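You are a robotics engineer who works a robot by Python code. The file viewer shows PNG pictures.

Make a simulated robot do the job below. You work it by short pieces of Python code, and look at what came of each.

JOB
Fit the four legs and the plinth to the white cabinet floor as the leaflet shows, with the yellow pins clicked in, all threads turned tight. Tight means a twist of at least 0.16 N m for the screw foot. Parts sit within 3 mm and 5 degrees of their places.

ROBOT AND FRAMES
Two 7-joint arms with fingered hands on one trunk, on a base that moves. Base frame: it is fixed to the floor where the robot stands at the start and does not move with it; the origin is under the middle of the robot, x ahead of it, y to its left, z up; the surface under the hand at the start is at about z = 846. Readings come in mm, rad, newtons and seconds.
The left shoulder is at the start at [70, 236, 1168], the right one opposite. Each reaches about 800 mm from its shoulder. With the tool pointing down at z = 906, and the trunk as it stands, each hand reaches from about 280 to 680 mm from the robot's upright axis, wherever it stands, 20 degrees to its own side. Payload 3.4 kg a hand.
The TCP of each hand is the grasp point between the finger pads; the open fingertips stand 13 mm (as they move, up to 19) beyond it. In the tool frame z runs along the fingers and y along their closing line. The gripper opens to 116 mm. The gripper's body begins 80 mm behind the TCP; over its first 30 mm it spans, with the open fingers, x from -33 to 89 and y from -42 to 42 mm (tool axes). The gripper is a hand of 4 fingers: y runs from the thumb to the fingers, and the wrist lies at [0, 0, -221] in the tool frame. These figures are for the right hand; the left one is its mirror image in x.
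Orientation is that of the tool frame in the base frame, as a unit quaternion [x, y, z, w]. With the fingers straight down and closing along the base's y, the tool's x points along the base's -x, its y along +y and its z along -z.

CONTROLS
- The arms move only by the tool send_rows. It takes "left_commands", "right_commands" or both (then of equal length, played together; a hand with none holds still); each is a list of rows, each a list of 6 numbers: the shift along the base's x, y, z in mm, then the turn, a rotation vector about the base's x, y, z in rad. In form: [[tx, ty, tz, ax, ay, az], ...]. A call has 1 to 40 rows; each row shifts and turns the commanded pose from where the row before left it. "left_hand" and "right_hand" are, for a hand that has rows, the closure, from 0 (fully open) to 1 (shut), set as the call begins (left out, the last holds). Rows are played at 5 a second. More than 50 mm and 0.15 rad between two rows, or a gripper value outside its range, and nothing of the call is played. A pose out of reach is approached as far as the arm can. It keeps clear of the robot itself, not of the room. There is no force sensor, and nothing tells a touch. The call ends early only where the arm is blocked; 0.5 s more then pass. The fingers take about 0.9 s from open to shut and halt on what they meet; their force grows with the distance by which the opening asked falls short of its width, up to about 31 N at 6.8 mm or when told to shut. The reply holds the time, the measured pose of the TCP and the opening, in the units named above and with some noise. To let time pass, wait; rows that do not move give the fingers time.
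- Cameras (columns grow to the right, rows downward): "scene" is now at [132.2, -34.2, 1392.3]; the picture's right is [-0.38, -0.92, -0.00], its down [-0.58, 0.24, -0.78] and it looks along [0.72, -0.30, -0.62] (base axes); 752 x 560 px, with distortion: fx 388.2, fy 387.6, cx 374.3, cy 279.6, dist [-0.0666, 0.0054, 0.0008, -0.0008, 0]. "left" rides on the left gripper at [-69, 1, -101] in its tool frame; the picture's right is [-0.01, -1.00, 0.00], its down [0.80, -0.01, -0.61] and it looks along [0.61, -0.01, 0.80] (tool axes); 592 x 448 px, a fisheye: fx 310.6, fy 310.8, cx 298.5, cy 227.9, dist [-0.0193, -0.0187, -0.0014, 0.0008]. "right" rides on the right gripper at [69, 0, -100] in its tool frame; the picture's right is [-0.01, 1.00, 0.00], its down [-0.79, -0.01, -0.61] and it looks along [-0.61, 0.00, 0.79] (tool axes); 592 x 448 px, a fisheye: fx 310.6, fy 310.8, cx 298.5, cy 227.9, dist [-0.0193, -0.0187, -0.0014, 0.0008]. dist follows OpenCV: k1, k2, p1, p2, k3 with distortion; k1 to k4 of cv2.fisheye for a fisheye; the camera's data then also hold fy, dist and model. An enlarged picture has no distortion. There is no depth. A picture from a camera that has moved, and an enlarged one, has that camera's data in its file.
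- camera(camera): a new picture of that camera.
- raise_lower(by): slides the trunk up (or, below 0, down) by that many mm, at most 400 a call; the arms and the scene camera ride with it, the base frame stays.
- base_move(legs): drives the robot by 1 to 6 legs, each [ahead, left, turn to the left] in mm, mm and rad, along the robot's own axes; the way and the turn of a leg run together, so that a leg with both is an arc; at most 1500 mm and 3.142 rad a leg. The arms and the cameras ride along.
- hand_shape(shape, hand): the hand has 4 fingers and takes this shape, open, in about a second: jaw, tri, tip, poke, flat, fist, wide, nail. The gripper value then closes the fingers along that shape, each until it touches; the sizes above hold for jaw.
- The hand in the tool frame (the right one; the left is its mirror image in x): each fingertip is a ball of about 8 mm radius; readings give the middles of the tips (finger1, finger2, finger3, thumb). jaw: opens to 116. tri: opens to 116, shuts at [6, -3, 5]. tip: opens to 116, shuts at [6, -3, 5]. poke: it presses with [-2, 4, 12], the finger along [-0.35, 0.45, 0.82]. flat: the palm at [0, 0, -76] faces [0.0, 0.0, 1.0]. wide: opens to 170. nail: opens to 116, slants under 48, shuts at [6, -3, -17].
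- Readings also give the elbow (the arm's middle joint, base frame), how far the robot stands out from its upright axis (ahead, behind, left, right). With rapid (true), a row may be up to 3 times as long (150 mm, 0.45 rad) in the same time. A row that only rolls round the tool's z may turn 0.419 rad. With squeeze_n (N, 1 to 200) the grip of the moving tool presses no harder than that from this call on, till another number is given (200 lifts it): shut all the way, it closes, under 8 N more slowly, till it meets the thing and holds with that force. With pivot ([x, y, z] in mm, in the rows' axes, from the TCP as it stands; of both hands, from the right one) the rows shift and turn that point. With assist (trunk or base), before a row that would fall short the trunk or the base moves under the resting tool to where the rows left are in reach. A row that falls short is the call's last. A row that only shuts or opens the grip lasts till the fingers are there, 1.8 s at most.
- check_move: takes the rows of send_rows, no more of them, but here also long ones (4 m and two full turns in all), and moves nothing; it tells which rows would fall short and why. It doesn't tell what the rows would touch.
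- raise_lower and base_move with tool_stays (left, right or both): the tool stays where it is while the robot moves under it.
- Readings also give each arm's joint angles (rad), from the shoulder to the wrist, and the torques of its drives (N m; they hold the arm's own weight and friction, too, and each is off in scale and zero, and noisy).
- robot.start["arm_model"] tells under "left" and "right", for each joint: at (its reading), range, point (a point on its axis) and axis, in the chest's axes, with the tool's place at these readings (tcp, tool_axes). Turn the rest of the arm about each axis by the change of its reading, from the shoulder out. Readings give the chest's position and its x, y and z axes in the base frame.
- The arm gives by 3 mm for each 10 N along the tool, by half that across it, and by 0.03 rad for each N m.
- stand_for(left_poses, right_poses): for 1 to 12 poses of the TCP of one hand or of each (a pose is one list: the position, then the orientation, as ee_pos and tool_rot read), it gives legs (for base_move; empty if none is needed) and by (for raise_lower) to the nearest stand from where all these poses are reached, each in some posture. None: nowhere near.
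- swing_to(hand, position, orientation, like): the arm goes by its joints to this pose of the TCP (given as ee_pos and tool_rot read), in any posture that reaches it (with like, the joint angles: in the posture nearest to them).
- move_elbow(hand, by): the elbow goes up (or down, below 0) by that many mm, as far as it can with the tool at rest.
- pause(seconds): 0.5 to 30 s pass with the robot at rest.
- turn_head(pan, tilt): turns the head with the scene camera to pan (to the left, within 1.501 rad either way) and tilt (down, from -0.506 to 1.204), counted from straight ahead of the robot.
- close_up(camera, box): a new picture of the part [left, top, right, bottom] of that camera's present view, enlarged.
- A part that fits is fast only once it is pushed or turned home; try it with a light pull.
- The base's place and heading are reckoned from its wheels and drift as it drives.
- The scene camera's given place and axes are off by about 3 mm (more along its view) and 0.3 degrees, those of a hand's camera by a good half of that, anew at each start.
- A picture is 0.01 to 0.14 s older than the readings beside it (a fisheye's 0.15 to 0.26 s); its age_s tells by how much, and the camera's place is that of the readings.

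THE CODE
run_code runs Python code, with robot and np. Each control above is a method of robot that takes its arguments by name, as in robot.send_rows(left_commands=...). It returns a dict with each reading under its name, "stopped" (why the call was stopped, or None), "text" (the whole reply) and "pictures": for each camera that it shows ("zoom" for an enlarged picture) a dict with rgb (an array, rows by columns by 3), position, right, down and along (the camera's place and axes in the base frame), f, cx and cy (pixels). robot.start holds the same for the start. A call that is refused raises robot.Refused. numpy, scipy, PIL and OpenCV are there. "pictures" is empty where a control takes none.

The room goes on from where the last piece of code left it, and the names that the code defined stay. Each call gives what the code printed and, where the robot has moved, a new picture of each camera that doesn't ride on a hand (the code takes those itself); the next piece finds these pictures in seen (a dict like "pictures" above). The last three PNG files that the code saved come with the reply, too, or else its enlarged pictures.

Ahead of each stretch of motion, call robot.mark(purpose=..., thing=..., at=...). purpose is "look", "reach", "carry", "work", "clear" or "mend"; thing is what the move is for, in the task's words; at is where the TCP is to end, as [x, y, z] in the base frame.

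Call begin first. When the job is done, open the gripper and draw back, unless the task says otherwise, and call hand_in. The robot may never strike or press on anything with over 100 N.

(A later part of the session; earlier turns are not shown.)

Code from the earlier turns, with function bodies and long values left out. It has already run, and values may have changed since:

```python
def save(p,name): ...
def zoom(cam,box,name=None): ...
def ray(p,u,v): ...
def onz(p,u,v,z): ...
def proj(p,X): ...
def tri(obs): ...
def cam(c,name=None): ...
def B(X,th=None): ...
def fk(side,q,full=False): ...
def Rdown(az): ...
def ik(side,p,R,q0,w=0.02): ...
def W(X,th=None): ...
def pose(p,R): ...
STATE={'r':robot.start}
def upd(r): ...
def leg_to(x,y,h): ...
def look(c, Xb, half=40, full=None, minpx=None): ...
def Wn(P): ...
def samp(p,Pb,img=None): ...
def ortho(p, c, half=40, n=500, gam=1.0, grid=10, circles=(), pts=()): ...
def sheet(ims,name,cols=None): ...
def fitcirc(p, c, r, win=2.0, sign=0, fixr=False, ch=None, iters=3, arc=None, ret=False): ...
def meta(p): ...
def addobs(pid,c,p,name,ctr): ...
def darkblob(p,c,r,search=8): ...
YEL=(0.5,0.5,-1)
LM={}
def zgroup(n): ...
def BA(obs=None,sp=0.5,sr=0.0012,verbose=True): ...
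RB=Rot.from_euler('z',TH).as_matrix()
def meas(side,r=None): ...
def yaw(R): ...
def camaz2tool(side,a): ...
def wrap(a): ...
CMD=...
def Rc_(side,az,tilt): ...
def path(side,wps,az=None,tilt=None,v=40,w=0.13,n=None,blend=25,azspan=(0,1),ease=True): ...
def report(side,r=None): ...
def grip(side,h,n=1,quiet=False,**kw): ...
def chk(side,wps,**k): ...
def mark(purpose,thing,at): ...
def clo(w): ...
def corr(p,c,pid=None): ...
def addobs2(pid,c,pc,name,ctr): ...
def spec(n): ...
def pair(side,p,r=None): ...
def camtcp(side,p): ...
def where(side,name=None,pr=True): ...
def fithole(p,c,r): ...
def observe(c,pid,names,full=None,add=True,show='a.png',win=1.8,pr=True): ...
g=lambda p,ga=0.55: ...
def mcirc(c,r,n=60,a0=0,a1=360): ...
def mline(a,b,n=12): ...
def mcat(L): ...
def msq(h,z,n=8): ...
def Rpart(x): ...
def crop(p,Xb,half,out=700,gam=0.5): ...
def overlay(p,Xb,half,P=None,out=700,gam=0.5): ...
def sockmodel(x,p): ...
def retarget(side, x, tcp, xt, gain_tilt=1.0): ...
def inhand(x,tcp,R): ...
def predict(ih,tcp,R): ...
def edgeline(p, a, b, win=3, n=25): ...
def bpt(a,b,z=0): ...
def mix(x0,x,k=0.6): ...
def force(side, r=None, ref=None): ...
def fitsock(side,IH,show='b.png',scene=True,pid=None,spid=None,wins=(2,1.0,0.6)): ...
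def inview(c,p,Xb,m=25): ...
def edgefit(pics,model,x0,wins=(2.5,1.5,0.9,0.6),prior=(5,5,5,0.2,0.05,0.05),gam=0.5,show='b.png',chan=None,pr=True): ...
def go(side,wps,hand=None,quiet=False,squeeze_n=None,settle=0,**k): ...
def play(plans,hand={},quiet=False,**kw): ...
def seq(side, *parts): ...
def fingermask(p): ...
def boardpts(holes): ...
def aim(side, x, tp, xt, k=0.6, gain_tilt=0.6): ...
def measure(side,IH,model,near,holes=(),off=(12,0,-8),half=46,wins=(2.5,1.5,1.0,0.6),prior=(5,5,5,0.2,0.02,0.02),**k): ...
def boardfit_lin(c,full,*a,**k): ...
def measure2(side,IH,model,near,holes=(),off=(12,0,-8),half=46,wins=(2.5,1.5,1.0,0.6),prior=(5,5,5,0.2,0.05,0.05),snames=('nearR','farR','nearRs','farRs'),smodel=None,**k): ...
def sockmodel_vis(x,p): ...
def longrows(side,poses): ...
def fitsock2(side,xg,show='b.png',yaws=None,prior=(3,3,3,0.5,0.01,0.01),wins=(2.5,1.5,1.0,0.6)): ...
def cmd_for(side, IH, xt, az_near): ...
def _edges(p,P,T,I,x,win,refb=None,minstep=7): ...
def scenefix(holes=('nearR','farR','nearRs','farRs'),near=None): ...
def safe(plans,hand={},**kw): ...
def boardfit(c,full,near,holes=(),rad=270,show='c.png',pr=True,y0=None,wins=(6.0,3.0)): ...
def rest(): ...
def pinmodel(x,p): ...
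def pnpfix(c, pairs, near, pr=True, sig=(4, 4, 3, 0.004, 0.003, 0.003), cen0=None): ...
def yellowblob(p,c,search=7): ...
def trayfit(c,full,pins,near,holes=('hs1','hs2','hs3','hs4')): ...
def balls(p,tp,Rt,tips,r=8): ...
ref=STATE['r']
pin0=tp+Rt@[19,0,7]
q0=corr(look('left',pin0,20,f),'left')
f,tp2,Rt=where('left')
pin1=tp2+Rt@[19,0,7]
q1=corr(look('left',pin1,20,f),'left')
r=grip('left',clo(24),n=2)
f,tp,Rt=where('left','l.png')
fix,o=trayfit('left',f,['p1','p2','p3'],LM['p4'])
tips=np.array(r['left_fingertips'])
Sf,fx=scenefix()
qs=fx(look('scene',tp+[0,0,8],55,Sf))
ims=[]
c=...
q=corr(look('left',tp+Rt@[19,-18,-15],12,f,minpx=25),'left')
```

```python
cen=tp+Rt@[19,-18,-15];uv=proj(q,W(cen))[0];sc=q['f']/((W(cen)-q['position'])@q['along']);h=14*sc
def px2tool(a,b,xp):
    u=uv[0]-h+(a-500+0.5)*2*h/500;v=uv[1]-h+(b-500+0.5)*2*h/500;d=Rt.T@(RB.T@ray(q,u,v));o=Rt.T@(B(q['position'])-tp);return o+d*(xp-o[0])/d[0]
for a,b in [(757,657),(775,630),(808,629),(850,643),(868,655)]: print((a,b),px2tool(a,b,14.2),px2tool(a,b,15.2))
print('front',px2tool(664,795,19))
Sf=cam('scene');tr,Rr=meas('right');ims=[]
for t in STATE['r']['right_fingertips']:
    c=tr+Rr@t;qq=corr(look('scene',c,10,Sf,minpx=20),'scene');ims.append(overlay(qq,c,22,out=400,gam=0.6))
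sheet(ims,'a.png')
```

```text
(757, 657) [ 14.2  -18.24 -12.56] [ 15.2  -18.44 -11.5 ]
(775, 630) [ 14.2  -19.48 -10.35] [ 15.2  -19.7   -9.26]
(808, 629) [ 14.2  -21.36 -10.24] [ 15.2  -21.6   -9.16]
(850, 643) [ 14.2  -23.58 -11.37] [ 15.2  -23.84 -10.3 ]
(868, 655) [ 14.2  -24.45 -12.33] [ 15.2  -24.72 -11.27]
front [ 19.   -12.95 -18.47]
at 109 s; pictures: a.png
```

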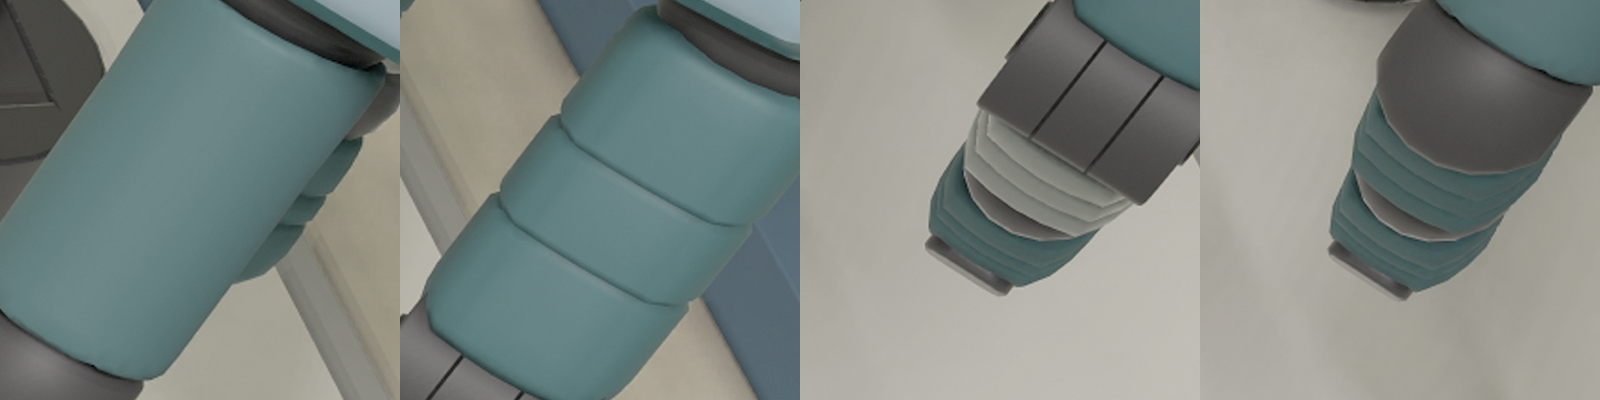

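```python
ref=STATE['r']
r=play({'left':seq('left',([[714.1,283.2,854]],dict(v=14)),([[714.1,283.2,844.6]],dict(v=4)))},quiet=True);rest();report('left');print('F',force('left',None,ref),STATE['r']['left_fingertips'])
f,tp,Rt=where('left','l.png');fix,o=trayfit('left',f,['p1','p2','p3'],LM['p4']);print('pin in tool',Rt.T@(LM['p4']+fix.y[:3]-tp))
```

```text
left t 110.8 cmd [714.1 283.2 844.6] az-90.3 err [-1.06  1.66  2.8 ] rot(mrad) [0.91 1.78 1.85] w 24.0 
   q [ 1.35  0.38 -1.59  1.51 -1.77  1.46 -2.11] tq [11.27 -0.55  5.32  1.05 -0.02  0.12  0.07] elbow [ 533.46  529.28 1111.9 ]
F [0.4  0.04 3.14] [[-18.9, 20.0, -17.2], [18.8, 19.9, -17.4], [18.9, -20.0, -17.6], [-18.6, -20.0, -16.9]]
left camTCP [713.07 285.48 848.3 ] err [-1.03  2.28  3.7 ] rot [1.97 1.3  2.12]
['p2', 'p3', 'hs4']
left marks seen off by [0.08 1.04 0.91] mrad [-0.57 -0.48  1.11] res [0.03 0.01 0.02]
pin in tool [ 17.94  -0.15 -17.67]
at 111 s; pictures: scene, l.png
```

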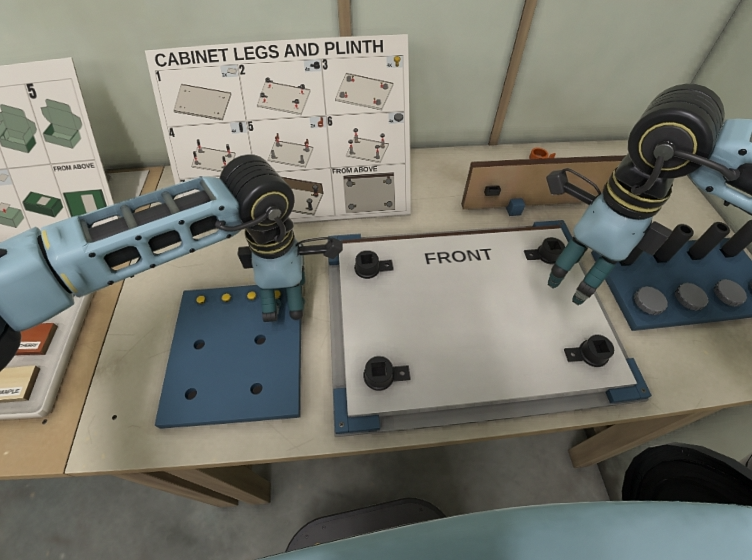

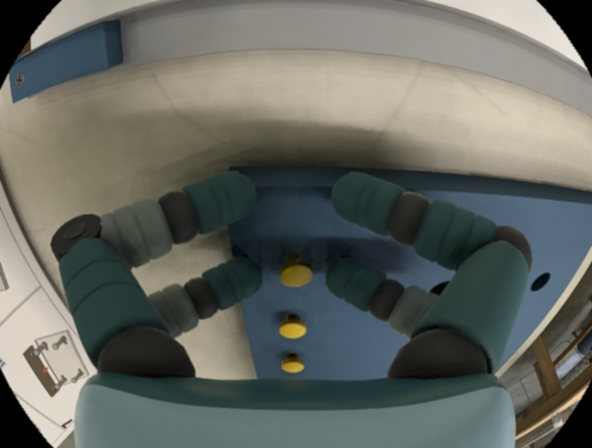

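```python
c=CMD['left']['p'].copy()
r=go('left',[c+[0,-1.0,-1.6]],n=1);print('F',force('left',None,ref),r['left_fingertips'])
r=grip('left',1.0,n=3,squeeze_n=5);print(r['left_fingertips'],force('left',None,ref))
f,tp,Rt=where('left');fix,o=trayfit('left',f,['p1','p2','p3'],LM['p4']);print('pin hole in tool',Rt.T@(LM['p4']+fix.y[:3]-tp))
pin0=tp+Rt@[19,0,-15];q0=corr(look('left',pin0,20,f),'left')
sheet([overlay(q0,pin0,20,out=700,gam=0.7)],'a.png')
```

```text
left t 111.3 cmd [714.1 282.2 843. ] az-90.3 err [-0.86  2.56  4.1 ] rot(mrad) [ 4.47 -0.04  1.85] w 24.8 
   q [ 1.35  0.38 -1.59  1.51 -1.77  1.46 -2.11] tq [ 9.48 -2.22  4.54  0.91  0.2  -0.29  0.04] elbow [ 533.46  529.28 1111.9 ]
F [0.2  2.3  7.24] [[-18.5, 20.2, -17.4], [18.8, 19.9, -17.4], [18.9, -20.0, -17.6], [-19.0, -20.1, -17.9]]
left t 112.5 cmd [714.1 282.2 843. ] az-90.3 err [-0.76  2.25  3.9 ] rot(mrad) [5.38 1.75 0.95] w 2.1 
   q [ 1.35  0.38 -1.59  1.51 -1.77  1.46 -2.11] tq [ 9.84  0.14  4.58  0.85  0.01 -0.02  0.04] elbow [ 533.55  527.98 1109.3 ]
[[-18.6, 7.2, -18.2], [18.7, 12.9, -17.5], [18.9, -12.9, -18.1], [-18.4, -5.8, -17.6]] [0.09 0.4  6.34]
left camTCP [713.85 283.26 847.96] err [-0.25  1.06  4.96] rot [3.04 2.1  1.76]
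['p2', 'p3', 'hs4']
left marks seen off by [ 0.85 -0.05  1.01] mrad [-0.87 -1.1   1.9 ] res [0.06 0.03 0.03]
pin hole in tool [ 19.09  -0.18 -18.09]
at 112 s; pictures: scene, a.png
```

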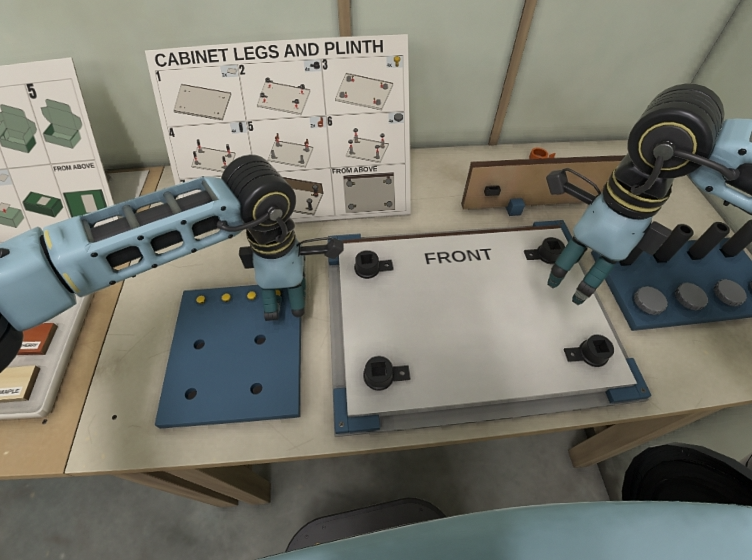

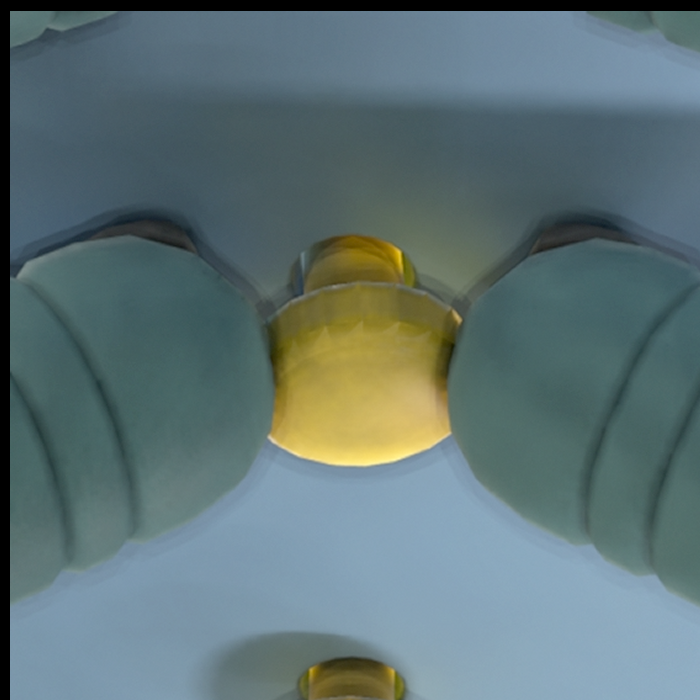

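```python
c=CMD['left']['p'].copy()
mark('carry','yellow pin',np.r_[LM['farLs'][:2]+[0,-19],860])
r=play({'left':seq('left',([c+[0.3,-0.8,6]],dict(n=2,ease=False)),([c+[0.3,-0.8,24]],dict(n=4,ease=False)))});rest();print(STATE['r']['left_fingertips'])
f,tp,Rt=where('left');pin1=tp+Rt@[19,0,-12];q1=corr(look('left',pin1,20,f),'left')
Sf=cam('scene');qs=corr(look('scene',pin1,30,Sf),'scene')
sheet([overlay(q1,pin1,20,out=700,gam=0.7),overlay(qs,pin1,30,out=700,gam=0.7)],'a.png')
```

```text
left t 114.3 cmd [714.4 281.4 867. ] az-90.3 err [1.37 2.11 2.  ] rot(mrad) [2.69 0.87 1.85] w 0.2 
   q [ 1.39  0.39 -1.57  1.53 -1.74  1.5  -2.1 ] tq [12.27 -1.36  6.25  0.62 -0.07  0.1   0.05] elbow [ 533.27  528.52 1120.3 ]
[[-18.6, 5.8, -18.0], [18.5, 7.1, -19.8], [19.4, -6.6, -20.1], [-18.4, -5.8, -17.6]]
left camTCP [713.55 284.22 868.96] err [-0.85  2.82  1.96] rot [4.61 2.86 2.41]
at 115 s; pictures: scene, a.png
```

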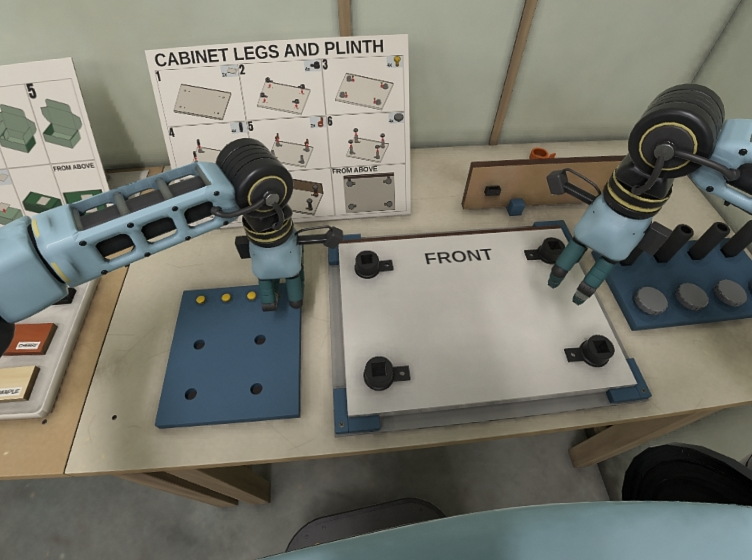

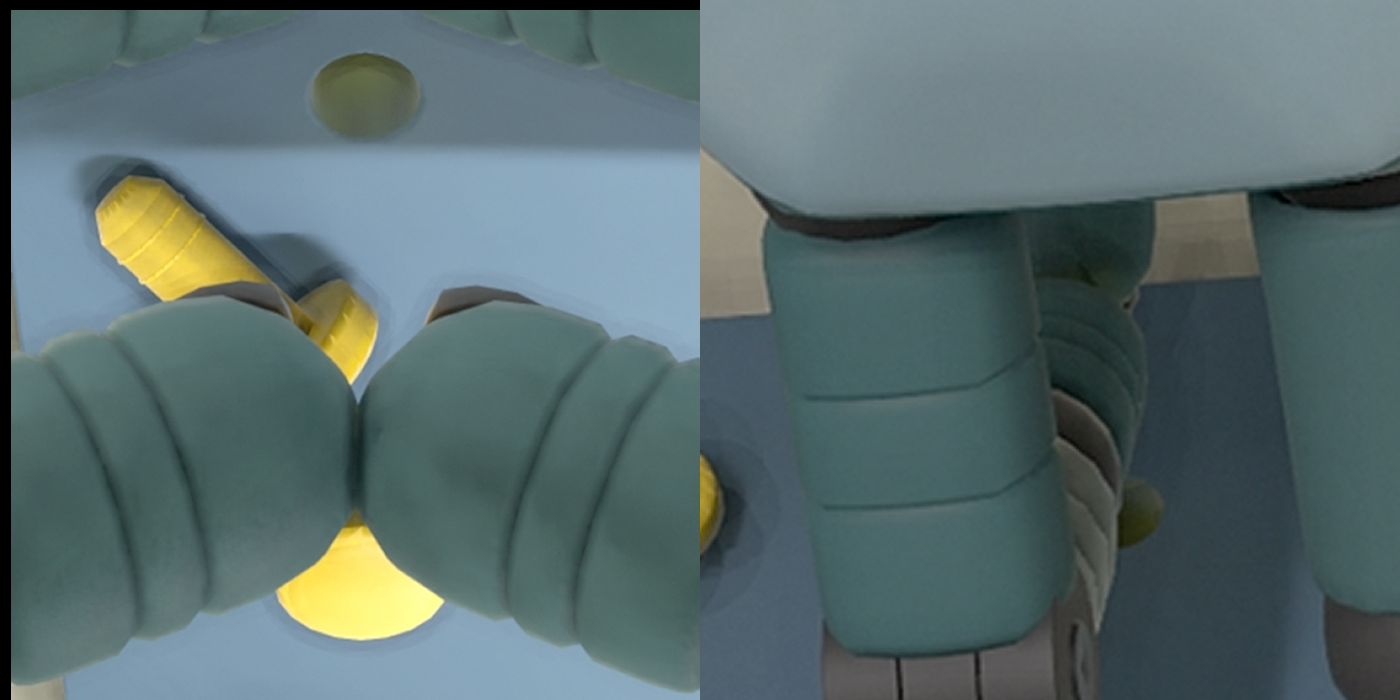

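```python
f,tp,Rt=where('left','l.png');fix,o=trayfit('left',f,['p1','p2'],LM['p4'])
q=fix(look('left',[718,322,859],30,f))
sheet([ortho(q,[718,322,860],30,700,0.8,5)],'a.png')
```

```text
left camTCP [713.59 284.21 868.96] err [-0.81  2.81  1.96] rot [4.57 2.81 2.4 ]
['p1', 'p2', 'hs4']
left marks seen off by [-0.21  1.68  0.65] mrad [-1.11 -0.28  1.15] res [0.02 0.03 0.02]
at 115 s; pictures: l.png, a.png
```

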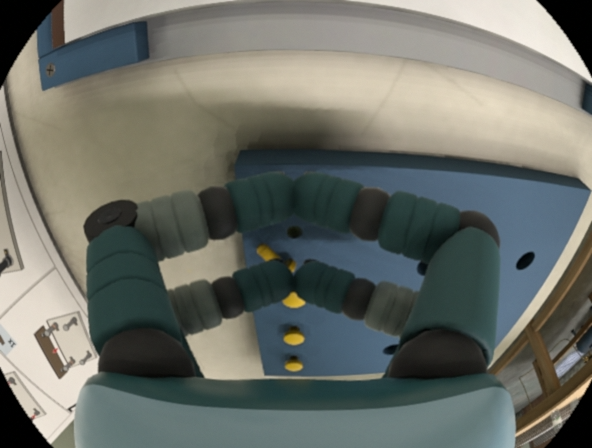

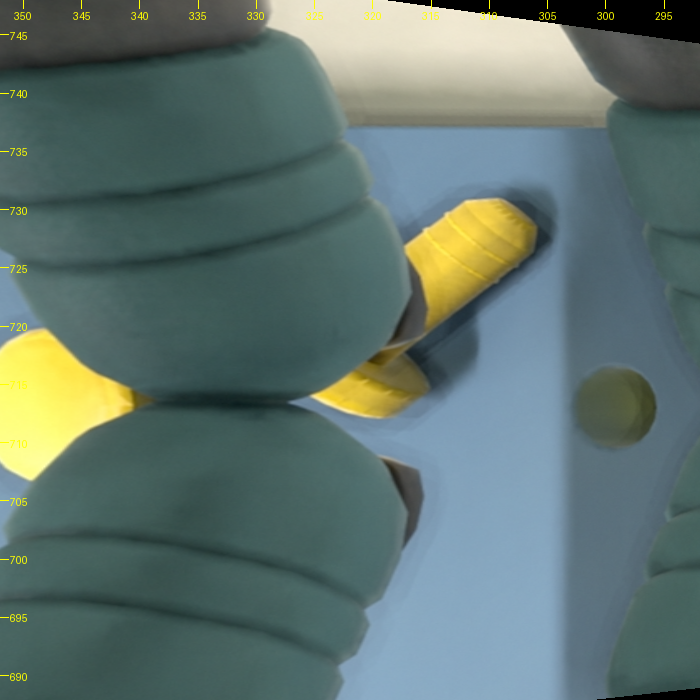

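```python
c=CMD['left']['p'].copy()
mark('reach','yellow pin',np.r_[LM['p1'][:2]+[0,19],869])
tg=np.r_[LM['p1'][:2]+[0.8,17.8],884]
r=safe({'left':path('left',[c+[0,0,32],tg+[0,0,16]],blend=20)},quiet=True)
r=upd(robot.hand_shape(shape='tip',hand='left'))
r=go('left',[tg],hand=clo(21),n=4,quiet=True);rest();report('left')
f,tp,Rt=where('left','l.png');fix,o=trayfit('left',f,['p1','p2','p3'],LM['p1']);print('pin in tool',Rt.T@(LM['p1']+fix.y[:3]-tp),STATE['r']['left_fingertips'])
```

```text
left t 119.6 cmd [714.29 439.99 884.  ] az-90.3 err [-0.99  1.1   1.2 ] rot(mrad) [2.69 0.87 1.85] w 20.0 
   q [ 1.4   0.81 -1.53  1.67 -1.7   1.5  -2.4 ] tq [11.3  -0.22  7.01  0.63 -0.07  0.06  0.05] elbow [ 468.52  627.11 1131.7 ]
left camTCP [713.69 441.88 885.1 ] err [-0.61  1.89  1.1 ] rot [3.58 0.33 2.57]
['p1', 'p2', 'hs1', 'hs3']
left marks seen off by [-0.05  0.72  0.47] mrad [ 0.52 -0.13 -0.55] res [0.04 0.03 0.09 0.05]
pin in tool [-19.05  -0.2   19.47] [[-18.5, 18.3, 4.9], [18.6, 19.4, 4.4], [19.2, -18.0, 4.5], [-19.2, -17.7, 4.8]]
at 120 s; pictures: scene, l.png
```

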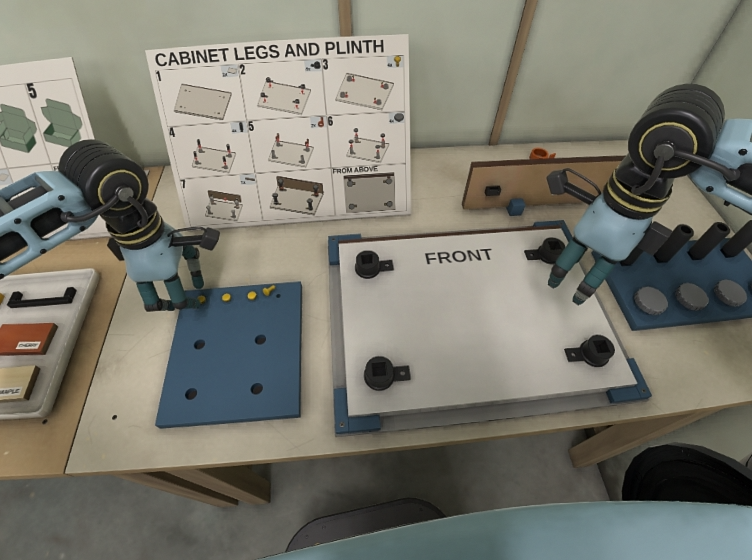

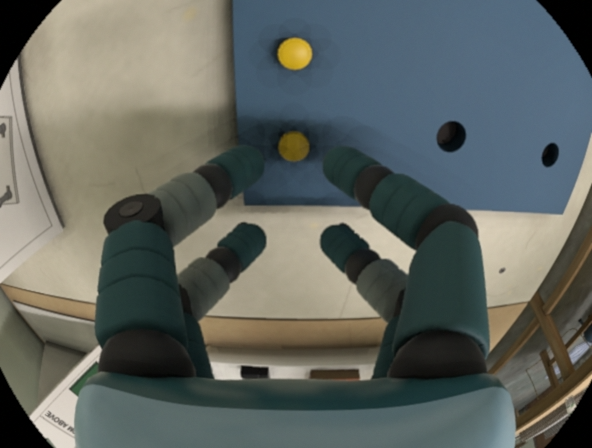

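```python
ref=STATE['r'];c=CMD['left']['p'].copy()
r=go('left',[c+[0,0,-18.6]],v=6,quiet=True);rest();report('left');print('F',force('left',None,ref),STATE['r']['left_fingertips'])
f,tp,Rt=where('left');fix,o=trayfit('left',f,['p1','p2','p3'],LM['p1']);print('pin in tool',Rt.T@(LM['p1']+fix.y[:3]-tp))
pin0=tp+Rt@[-19,0,7];qa=corr(look('left',pin0,16,f),'left');IM=[overlay(qa,pin0,16,out=480,gam=0.7)];sheet(IM,'a.png')
```

```text
left t 121.5 cmd [714.29 439.99 865.4 ] az-90.3 err [0.22 1.98 4.1 ] rot(mrad) [0.   0.   1.85] w 23.0 
   q [ 1.4   0.81 -1.58  1.65 -1.7   1.45 -2.4 ] tq [7.92 0.24 3.8  0.68 0.03 0.23 0.16] elbow [ 470.04  626.74 1130.4 ]
F [ 0.95 -0.25  8.22] [[-19.1, 17.8, 3.4], [18.8, 17.5, 4.0], [18.6, -19.0, 3.6], [-19.5, -17.9, 4.0]]
left camTCP [713.47 441.39 869.95] err [-0.83  1.4   4.55] rot [ 0.1  -0.68  1.85]
['p1', 'p2', 'hs1', 'hs3']
left marks seen off by [0.33 0.26 0.24] mrad [ 0.17 -0.21 -0.1 ] res [0.05 0.04 0.08 0.04]
pin in tool [-18.94   0.4    4.61]
at 122 s; pictures: scene, a.png
```

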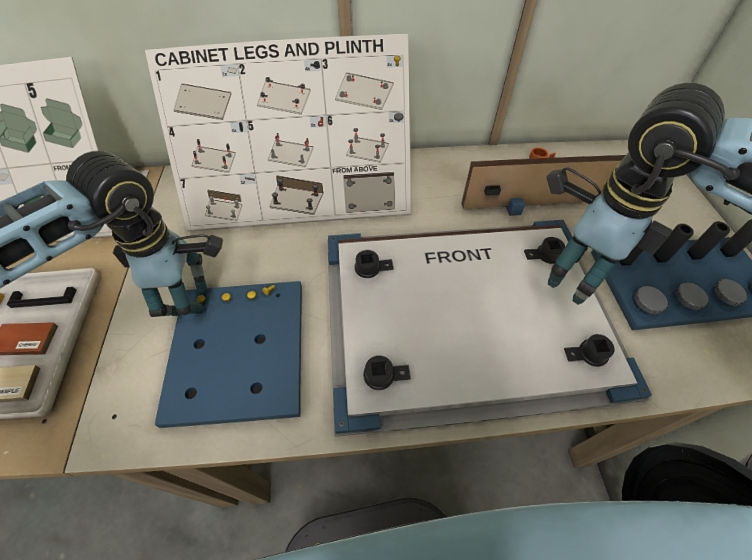

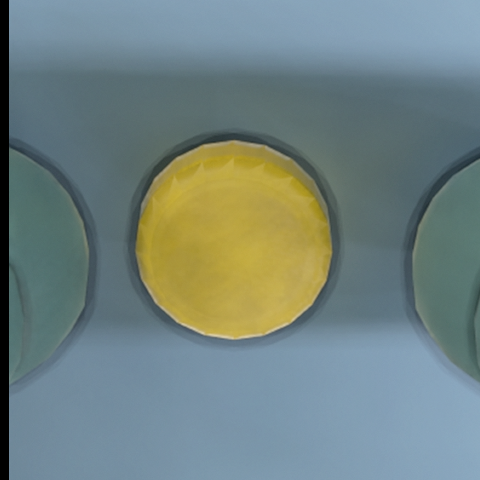

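```python
def pinshot(side,xp,zp,half=16):
    f,tp,Rt=where(side,pr=False);c=tp+Rt@[xp,0,zp];q=corr(look(side,c,half,f),side);return overlay(q,c,half,out=480,gam=0.7)
r=grip('left',1.0,n=2,squeeze_n=2);print(r['left_fingertips']);rest();IM.append(pinshot('left',-19,7))
c=CMD['left']['p'].copy()
r=go('left',[c+[0,-0.4,8]],n=3);print(r['left_fingertips']);IM.append(pinshot('left',-19,7))
upd(robot.pause(seconds=1.0));print(STATE['r']['left_fingertips']);IM.append(pinshot('left',-19,7))
f,tp,Rt=where('left');fix,o=trayfit('left',f,['p2','p3'],LM['p1']);print('rest place in tool',Rt.T@(LM['p1']+fix.y[:3]-tp))
sheet(IM,'a.png',2)
```

```text
left t 122.5 cmd [714.29 439.99 865.4 ] az-90.3 err [0.86 1.96 4.6 ] rot(mrad) [-1.82 -3.56  3.63] w 8.2 
   q [ 1.4   0.81 -1.58  1.66 -1.7   1.45 -2.4 ] tq [ 8.06 -0.06  3.22  1.12  0.4   0.61  0.03] elbow [ 469.17  626.23 1132.9 ]
[[-18.4, 14.6, 5.6], [18.9, 9.9, 3.5], [19.0, -10.1, 3.9], [-18.9, -12.9, 4.9]]
left t 124.1 cmd [714.29 439.59 873.4 ] az-90.3 err [0.56 0.9  1.4 ] rot(mrad) [2.69 0.87 3.63] w 6.2 
   q [ 1.41  0.81 -1.57  1.66 -1.7   1.46 -2.39] tq [11.9  -0.73  6.35  0.55  0.07  0.13  0.02] elbow [ 472.46  625.29 1134.3 ]
[[-18.9, 12.6, 4.8], [19.0, 6.7, 5.3], [19.2, -6.6, 4.8], [-18.8, -12.1, 4.0]]
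[[-18.9, 12.6, 4.8], [19.0, 6.7, 5.3], [19.2, -6.6, 4.8], [-18.8, -12.1, 4.0]]
left camTCP [714.43 441.78 874.1 ] err [0.14 2.19 0.7 ] rot [4.68 1.03 0.91]
['p2', 'hs1', 'hs3']
left marks seen off by [0.1 1.3 0.1] mrad [-1.06  0.03 -0.79] res [0.01 0.04 0.04]
rest place in tool [-18.34  -0.77   8.81]
at 125 s; pictures: scene, a.png
```

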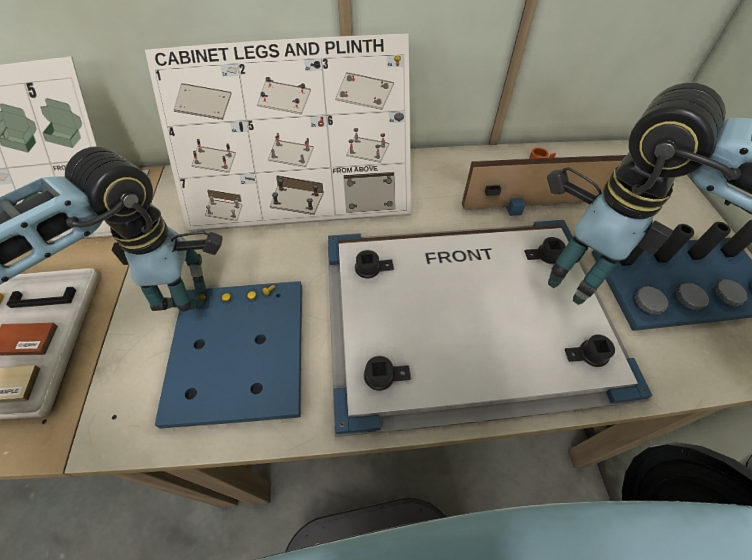

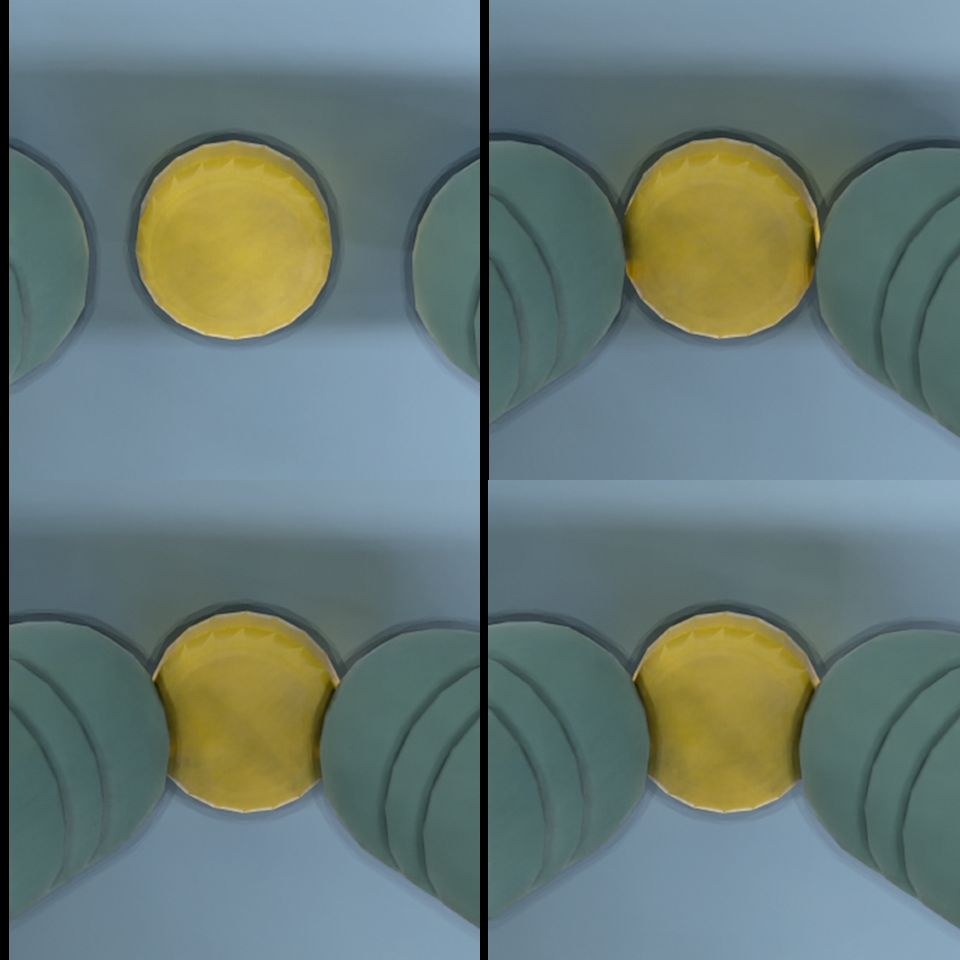

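```python
c=CMD['left']['p'].copy()
mark('carry','yellow pin',np.r_[LM['farLs'][:2]+[0,-19],880])
r=go('left',[c+[0,0,16]],v=4.5);print(r['left_fingertips'])
f,tp,Rt=where('left');cc=tp+Rt@[-19,0,10];q=corr(look('left',cc,16,f),'left')
Sf=cam('scene');qs=corr(look('scene',cc,30,Sf),'scene')
sheet([overlay(q,cc,16,out=700,gam=0.7),overlay(qs,cc,30,out=700,gam=0.7)],'a.png')
```

```text
left t 126.6 cmd [714.29 439.59 889.4 ] az-90.3 err [-0.36  0.97  2.7 ] rot(mrad) [2.69 0.87 3.63] w 0.0 
   q [ 1.43  0.81 -1.55  1.67 -1.68  1.5  -2.39] tq [11.8  -0.2   6.4   0.48  0.05  0.13  0.08] elbow [ 469.9  625.4 1138.8]
[[-19.4, 6.3, 5.0], [18.7, 5.5, 5.9], [18.6, -6.2, 6.7], [-19.4, -6.9, 5.2]]
left camTCP [714.37 440.28 892.49] err [0.08 0.69 3.09] rot [4.74 2.27 1.53]
at 127 s; pictures: scene, a.png
```

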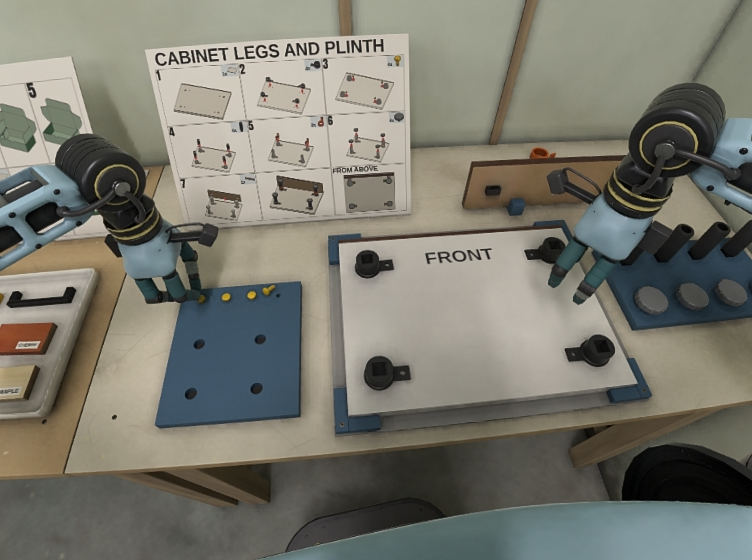

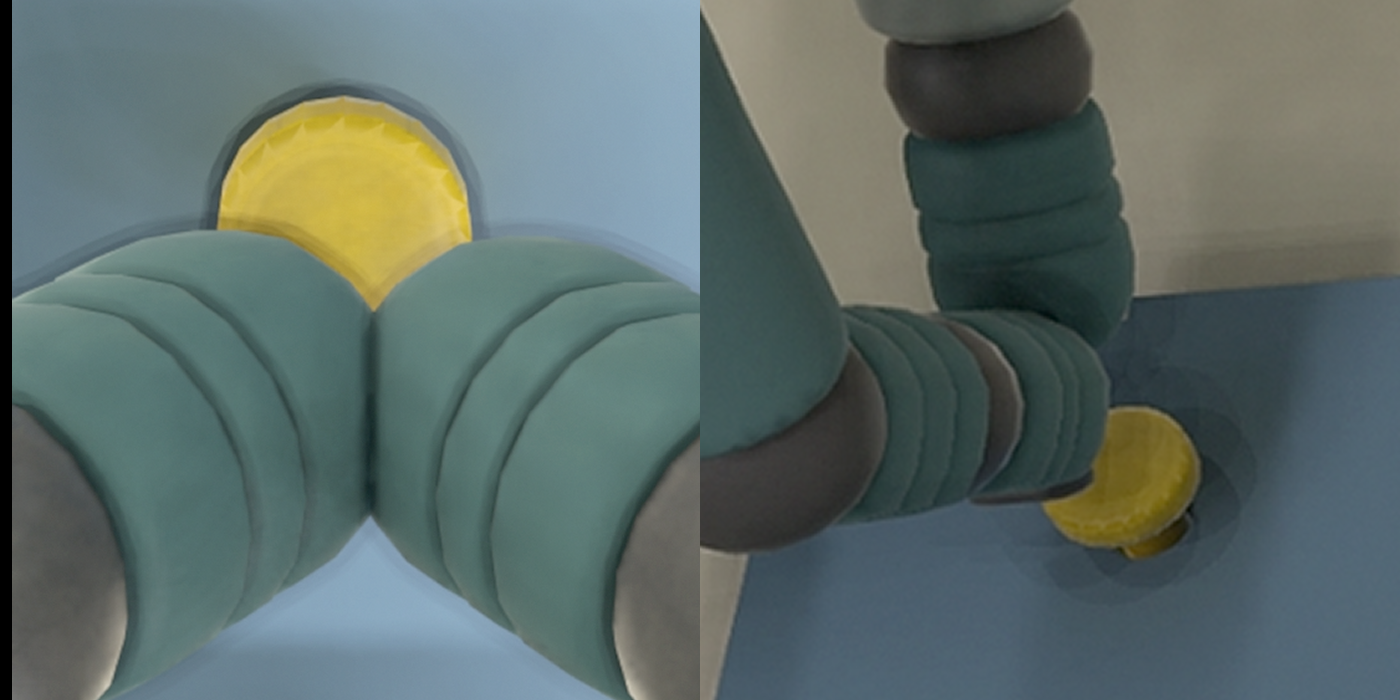

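```python
f,tp,Rt=where('left','l.png');pc=corr(f,'left')
def pxtool(p,u,v,xp,tp,Rt):
    d=Rt.T@(RB.T@ray(p,u,v));o=Rt.T@(B(p['position'])-tp);return o+d*(xp-o[0])/d[0]
mark('mend','yellow pin',np.r_[LM['p1'][:2]+[0,19],853])
r=upd(robot.hand_shape(shape='nail',hand='left'))
c=CMD['left']['p'].copy()
r=go('left',[[714.2,439.8,866]],hand=clo(22),n=5,quiet=True);rest();report('left');print(STATE['r']['left_fingertips'])
f,tp,Rt=where('left','r.png');fix,o=trayfit('left',f,['p2','p3'],LM['p1']);print('hole axis in tool',Rt.T@(LM['p1']+fix.y[:3]-tp))
q=corr(look('left',LM['p1'],16,f),'left');x=edgefit([q],pinmodel,[*(yellowblob(q,LM['p1']+fix.y[:3])),0,0,0],chan=YEL,prior=(3,3,0.002,1e-4,1e-4,1e-4),gam=1,show=None);print('head in tool',Rt.T@(x[:3]-tp))
```

```text
left camTCP [714.36 440.28 892.48] err [0.07 0.69 3.08] rot [4.7  2.24 1.58]
left t 129.6 cmd [714.2 439.8 866. ] az-90.3 err [0.01 2.08 2.3 ] rot(mrad) [2.69 0.87 3.63] w 22.4 
   q [ 1.4   0.81 -1.57  1.66 -1.71  1.46 -2.4 ] tq [11.31  0.04  6.35  0.8   0.02  0.06  0.1 ] elbow [ 473.92  623.63 1130.1 ]
[[-19.5, 19.8, -16.7], [19.1, 18.8, -16.6], [19.0, -19.8, -17.1], [-19.0, -19.4, -17.3]]
left camTCP [713.31 441.77 868.5 ] err [-0.89  1.97  2.5 ] rot [2.02 0.96 2.24]
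['p2', 'hs1', 'hs3']
left marks seen off by [-0.22  0.7   0.1 ] mrad [ 0.35 -0.11 -0.46] res [0.02 0.04 0.03]
hole axis in tool [-18.89   0.     3.26]
pose [713.89 423.23 865.2 ] yaw -0.00 tilt 0.00 0.00 deg med [0.02]
head in tool [-18.55   0.63   3.26]
at 130 s; pictures: scene, l.png, r.png
```

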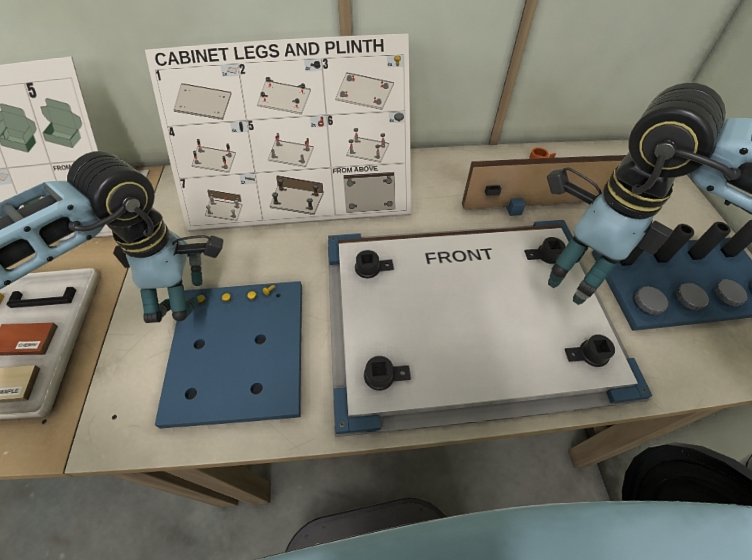

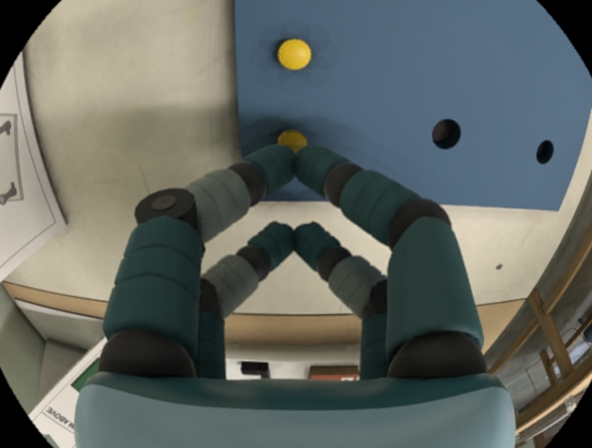

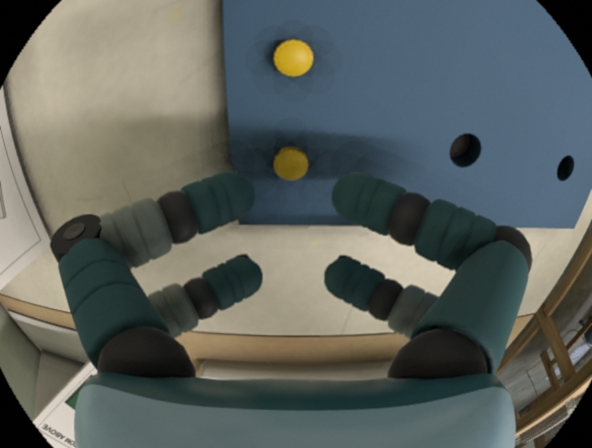

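```python
for nm,pts_ in [('tip',[(277,165),(247,178),(165,212)]),('nail',[(235,196),(176,218),(80,238)])]:
    print(nm,[pxtool(corr(f,'left'),u,v,-19,tp,Rt) for u,v in pts_])
Sf,fx=scenefix();tips=np.array(STATE['r']['left_fingertips']);tt=tp-fix.y[:3]
ims=[]
for t in [tips[0],tips[3]]:
    cc=tt+Rt@t;qs=fx(look('scene',cc,14,Sf,minpx=25));ims.append(overlay(qs,cc,18,balls(qs,tt,Rt,[t]),out=500,gam=0.55))
for t in [tips[1]]:
    cc=tp+Rt@t;qs=corr(look('left',cc,14,f,minpx=25),'left');ims.append(overlay(qs,cc,14,balls(qs,tp,Rt,[t]),out=500,gam=0.55))
sheet(ims,'a.png')
```

```text
tip [array([-19.  ,   5.87,   3.39]), array([-19.  ,  15.73,  -6.84]), array([-19.  ,  38.96, -27.58])]
nail [array([-19.  ,  17.92, -18.79]), array([-19.  ,  34.08, -30.75]), array([-19.  ,  65.63, -41.12])]
scene board seen off by [ 0.28 -0.05 -0.39] mrad [ 0.13 -0.29  1.83] n(u,v) 260 202 of 462 med mm 0.01
at 130 s; pictures: a.png
```

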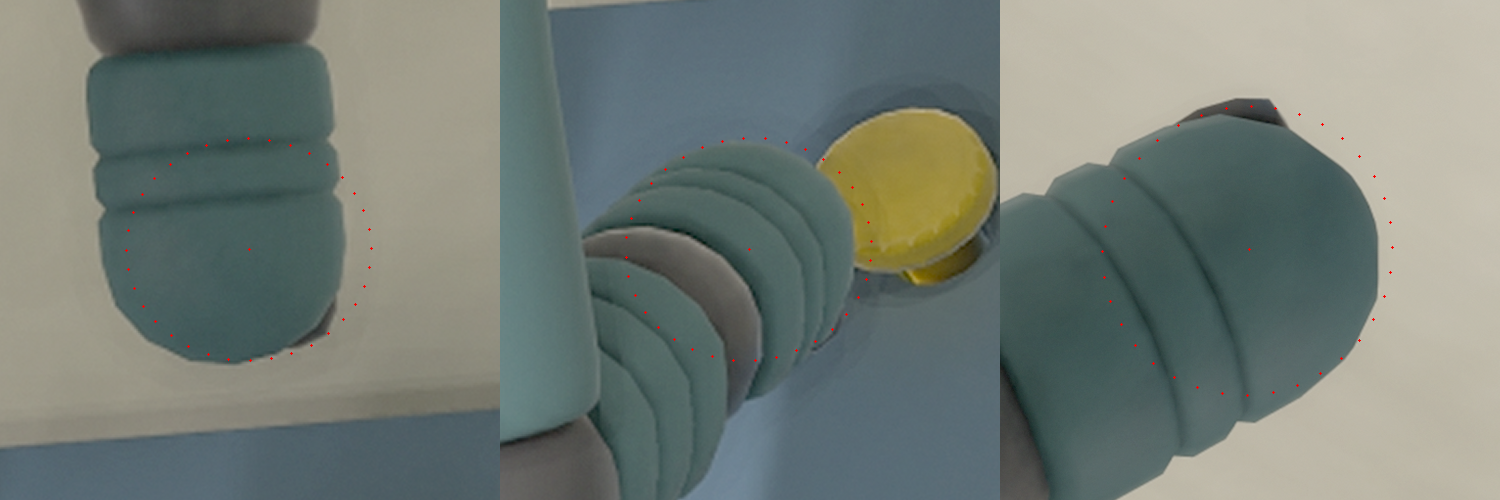

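```python
ref=STATE['r'];c=CMD['left']['p'].copy()
r=go('left',[c+[0.1,0,-15.4]],v=6,quiet=True);rest();report('left')
f,tp,Rt=where('left');fix,o=trayfit('left',f,['p2','p3'],LM['p1']);print('hole axis in tool',Rt.T@(LM['p1']+fix.y[:3]-tp))
IM=[pinshot('left',-19,-10)]
r=grip('left',1.0,n=2,squeeze_n=10);print(r['left_fingertips'],force('left',None,ref));IM.append(pinshot('left',-19,-10))
f,tp,Rt=where('left');fix,o=trayfit('left',f,['p2','p3'],LM['p1']);print('hole axis in tool',Rt.T@(LM['p1']+fix.y[:3]-tp))
c=CMD['left']['p'].copy()
r=go('left',[c+[0,-0.3,5]],n=2);rest();print(STATE['r']['left_fingertips']);IM.append(pinshot('left',-19,-10))
f,tp,Rt=where('left');fix,o=trayfit('left',f,['p2','p3'],LM['p1']);print('hole axis in tool',Rt.T@(LM['p1']+fix.y[:3]-tp))
Sf=cam('scene');cc=LM['p1']+[0,0,3];IM.append(overlay(corr(look('scene',cc,20,Sf),'scene'),cc,20,out=480,gam=0.6))
sheet(IM,'a.png',2)
```

```text
left t 131.3 cmd [714.3 439.8 850.6] az-90.3 err [-0.9   0.98  1.4 ] rot(mrad) [2.69 0.87 3.63] w 22.2 
   q [ 1.37  0.8  -1.59  1.64 -1.73  1.42 -2.4 ] tq [11.39 -0.13  6.24  1.02  0.02  0.05  0.09] elbow [ 474.08  623.25 1126.6 ]
left camTCP [714.17 440.68 853.07] err [-0.13  0.88  2.47] rot [3.22 1.33 1.94]
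['p2', 'hs1']
left marks seen off by [0.91 0.   1.3 ] mrad [ 0.21 -0.02  0.11] res [0. 0.]
hole axis in tool [-18.45   0.26 -13.39]
left t 132.5 cmd [714.3 439.8 850.6] az-90.3 err [-0.87  0.76  1.7 ] rot(mrad) [2.69 0.87 3.63] w 1.2 
   q [ 1.37  0.8  -1.58  1.64 -1.73  1.42 -2.4 ] tq [11.36  0.65  5.88  0.56 -0.03  0.19  0.11] elbow [ 474.08  623.25 1126.6 ]
[[-18.9, 10.0, -16.9], [19.5, 6.2, -17.8], [19.2, -7.2, -18.3], [-18.7, -9.2, -17.3]] [ 0.26 -0.74  0.45]
left camTCP [714.18 440.55 853.38] err [-0.12  0.75  2.78] rot [2.71 1.34 2.06]
['p2', 'hs1']
left marks seen off by [1.08 0.03 1.07] mrad [-0.01  0.    0.1 ] res [0. 0.]
hole axis in tool [-18.29   0.42 -12.84]
left t 133.4 cmd [714.3 439.5 855.6] az-90.3 err [-1.23  2.41  1.1 ] rot(mrad) [2.69 0.87 3.63] w 0.3 
   q [ 1.38  0.8  -1.58  1.64 -1.72  1.43 -2.4 ] tq [11.74 -0.68  5.77  0.3   0.05  0.11  0.07] elbow [ 471.92  623.65 1128.9 ]
[[-18.9, 10.0, -16.9], [18.9, 5.3, -19.2], [19.0, -5.5, -18.4], [-18.7, -9.2, -17.3]]
left camTCP [712.33 441.6  857.25] err [-1.97  2.1   1.65] rot [2.59 3.   1.28]
['p2', 'hs1', 'hs3']
left marks seen off by [-1.01  0.99  0.52] mrad [-1.01 -0.02 -0.24] res [0.01 0.03 0.03]
hole axis in tool [-18.4    0.19  -8.42]
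at 134 s; pictures: scene, a.png
```

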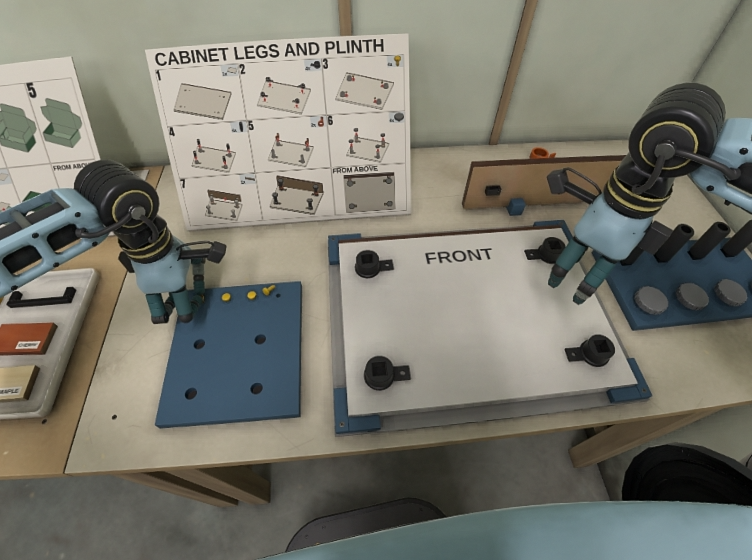

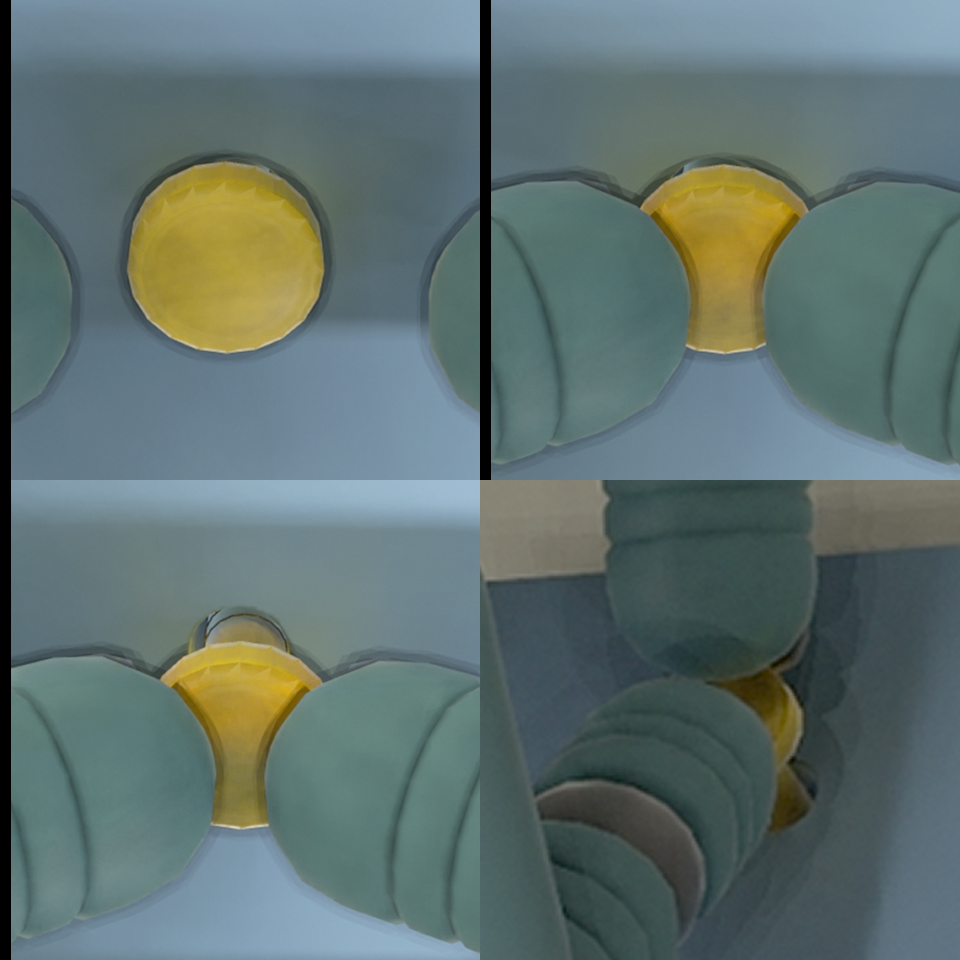

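```python
c=CMD['left']['p'].copy();IM=[]
r=go('left',[c+[0,-0.3,7]],n=3);rest();print(STATE['r']['left_fingertips']);IM.append(pinshot('left',-19,-8))
f,tp,Rt=where('left');fix,o=trayfit('left',f,['p2','p3'],LM['p1']);print('hole axis in tool',Rt.T@(LM['p1']+fix.y[:3]-tp))
Sf=cam('scene');cc=LM['p1']+[0,0,3];IM.append(overlay(corr(look('scene',cc,20,Sf),'scene'),cc,20,out=480,gam=0.6))
sheet(IM,'a.png',2)
```

```text
left t 135.0 cmd [714.3 439.2 862.6] az-90.3 err [-0.55  2.46  2.  ] rot(mrad) [2.69 0.87 3.63] w 0.3 
   q [ 1.39  0.81 -1.57  1.65 -1.71  1.45 -2.4 ] tq [11.95 -0.46  6.37  0.82  0.06  0.11  0.07] elbow [ 472.16  623.33 1127.7 ]
[[-18.9, 10.0, -16.9], [18.9, 5.3, -19.2], [19.0, -5.5, -18.4], [-18.7, -9.2, -17.3]]
left camTCP [714.69 439.88 863.65] err [0.39 0.68 1.05] rot [2.06 1.06 3.88]
['p2', 'hs1', 'hs3']
left marks seen off by [ 1.04 -0.81 -0.18] mrad [ 1.5  -0.16 -0.65] res [0.02 0.04 0.03]
hole axis in tool [-18.5   -0.14  -1.32]
at 136 s; pictures: scene, a.png
```

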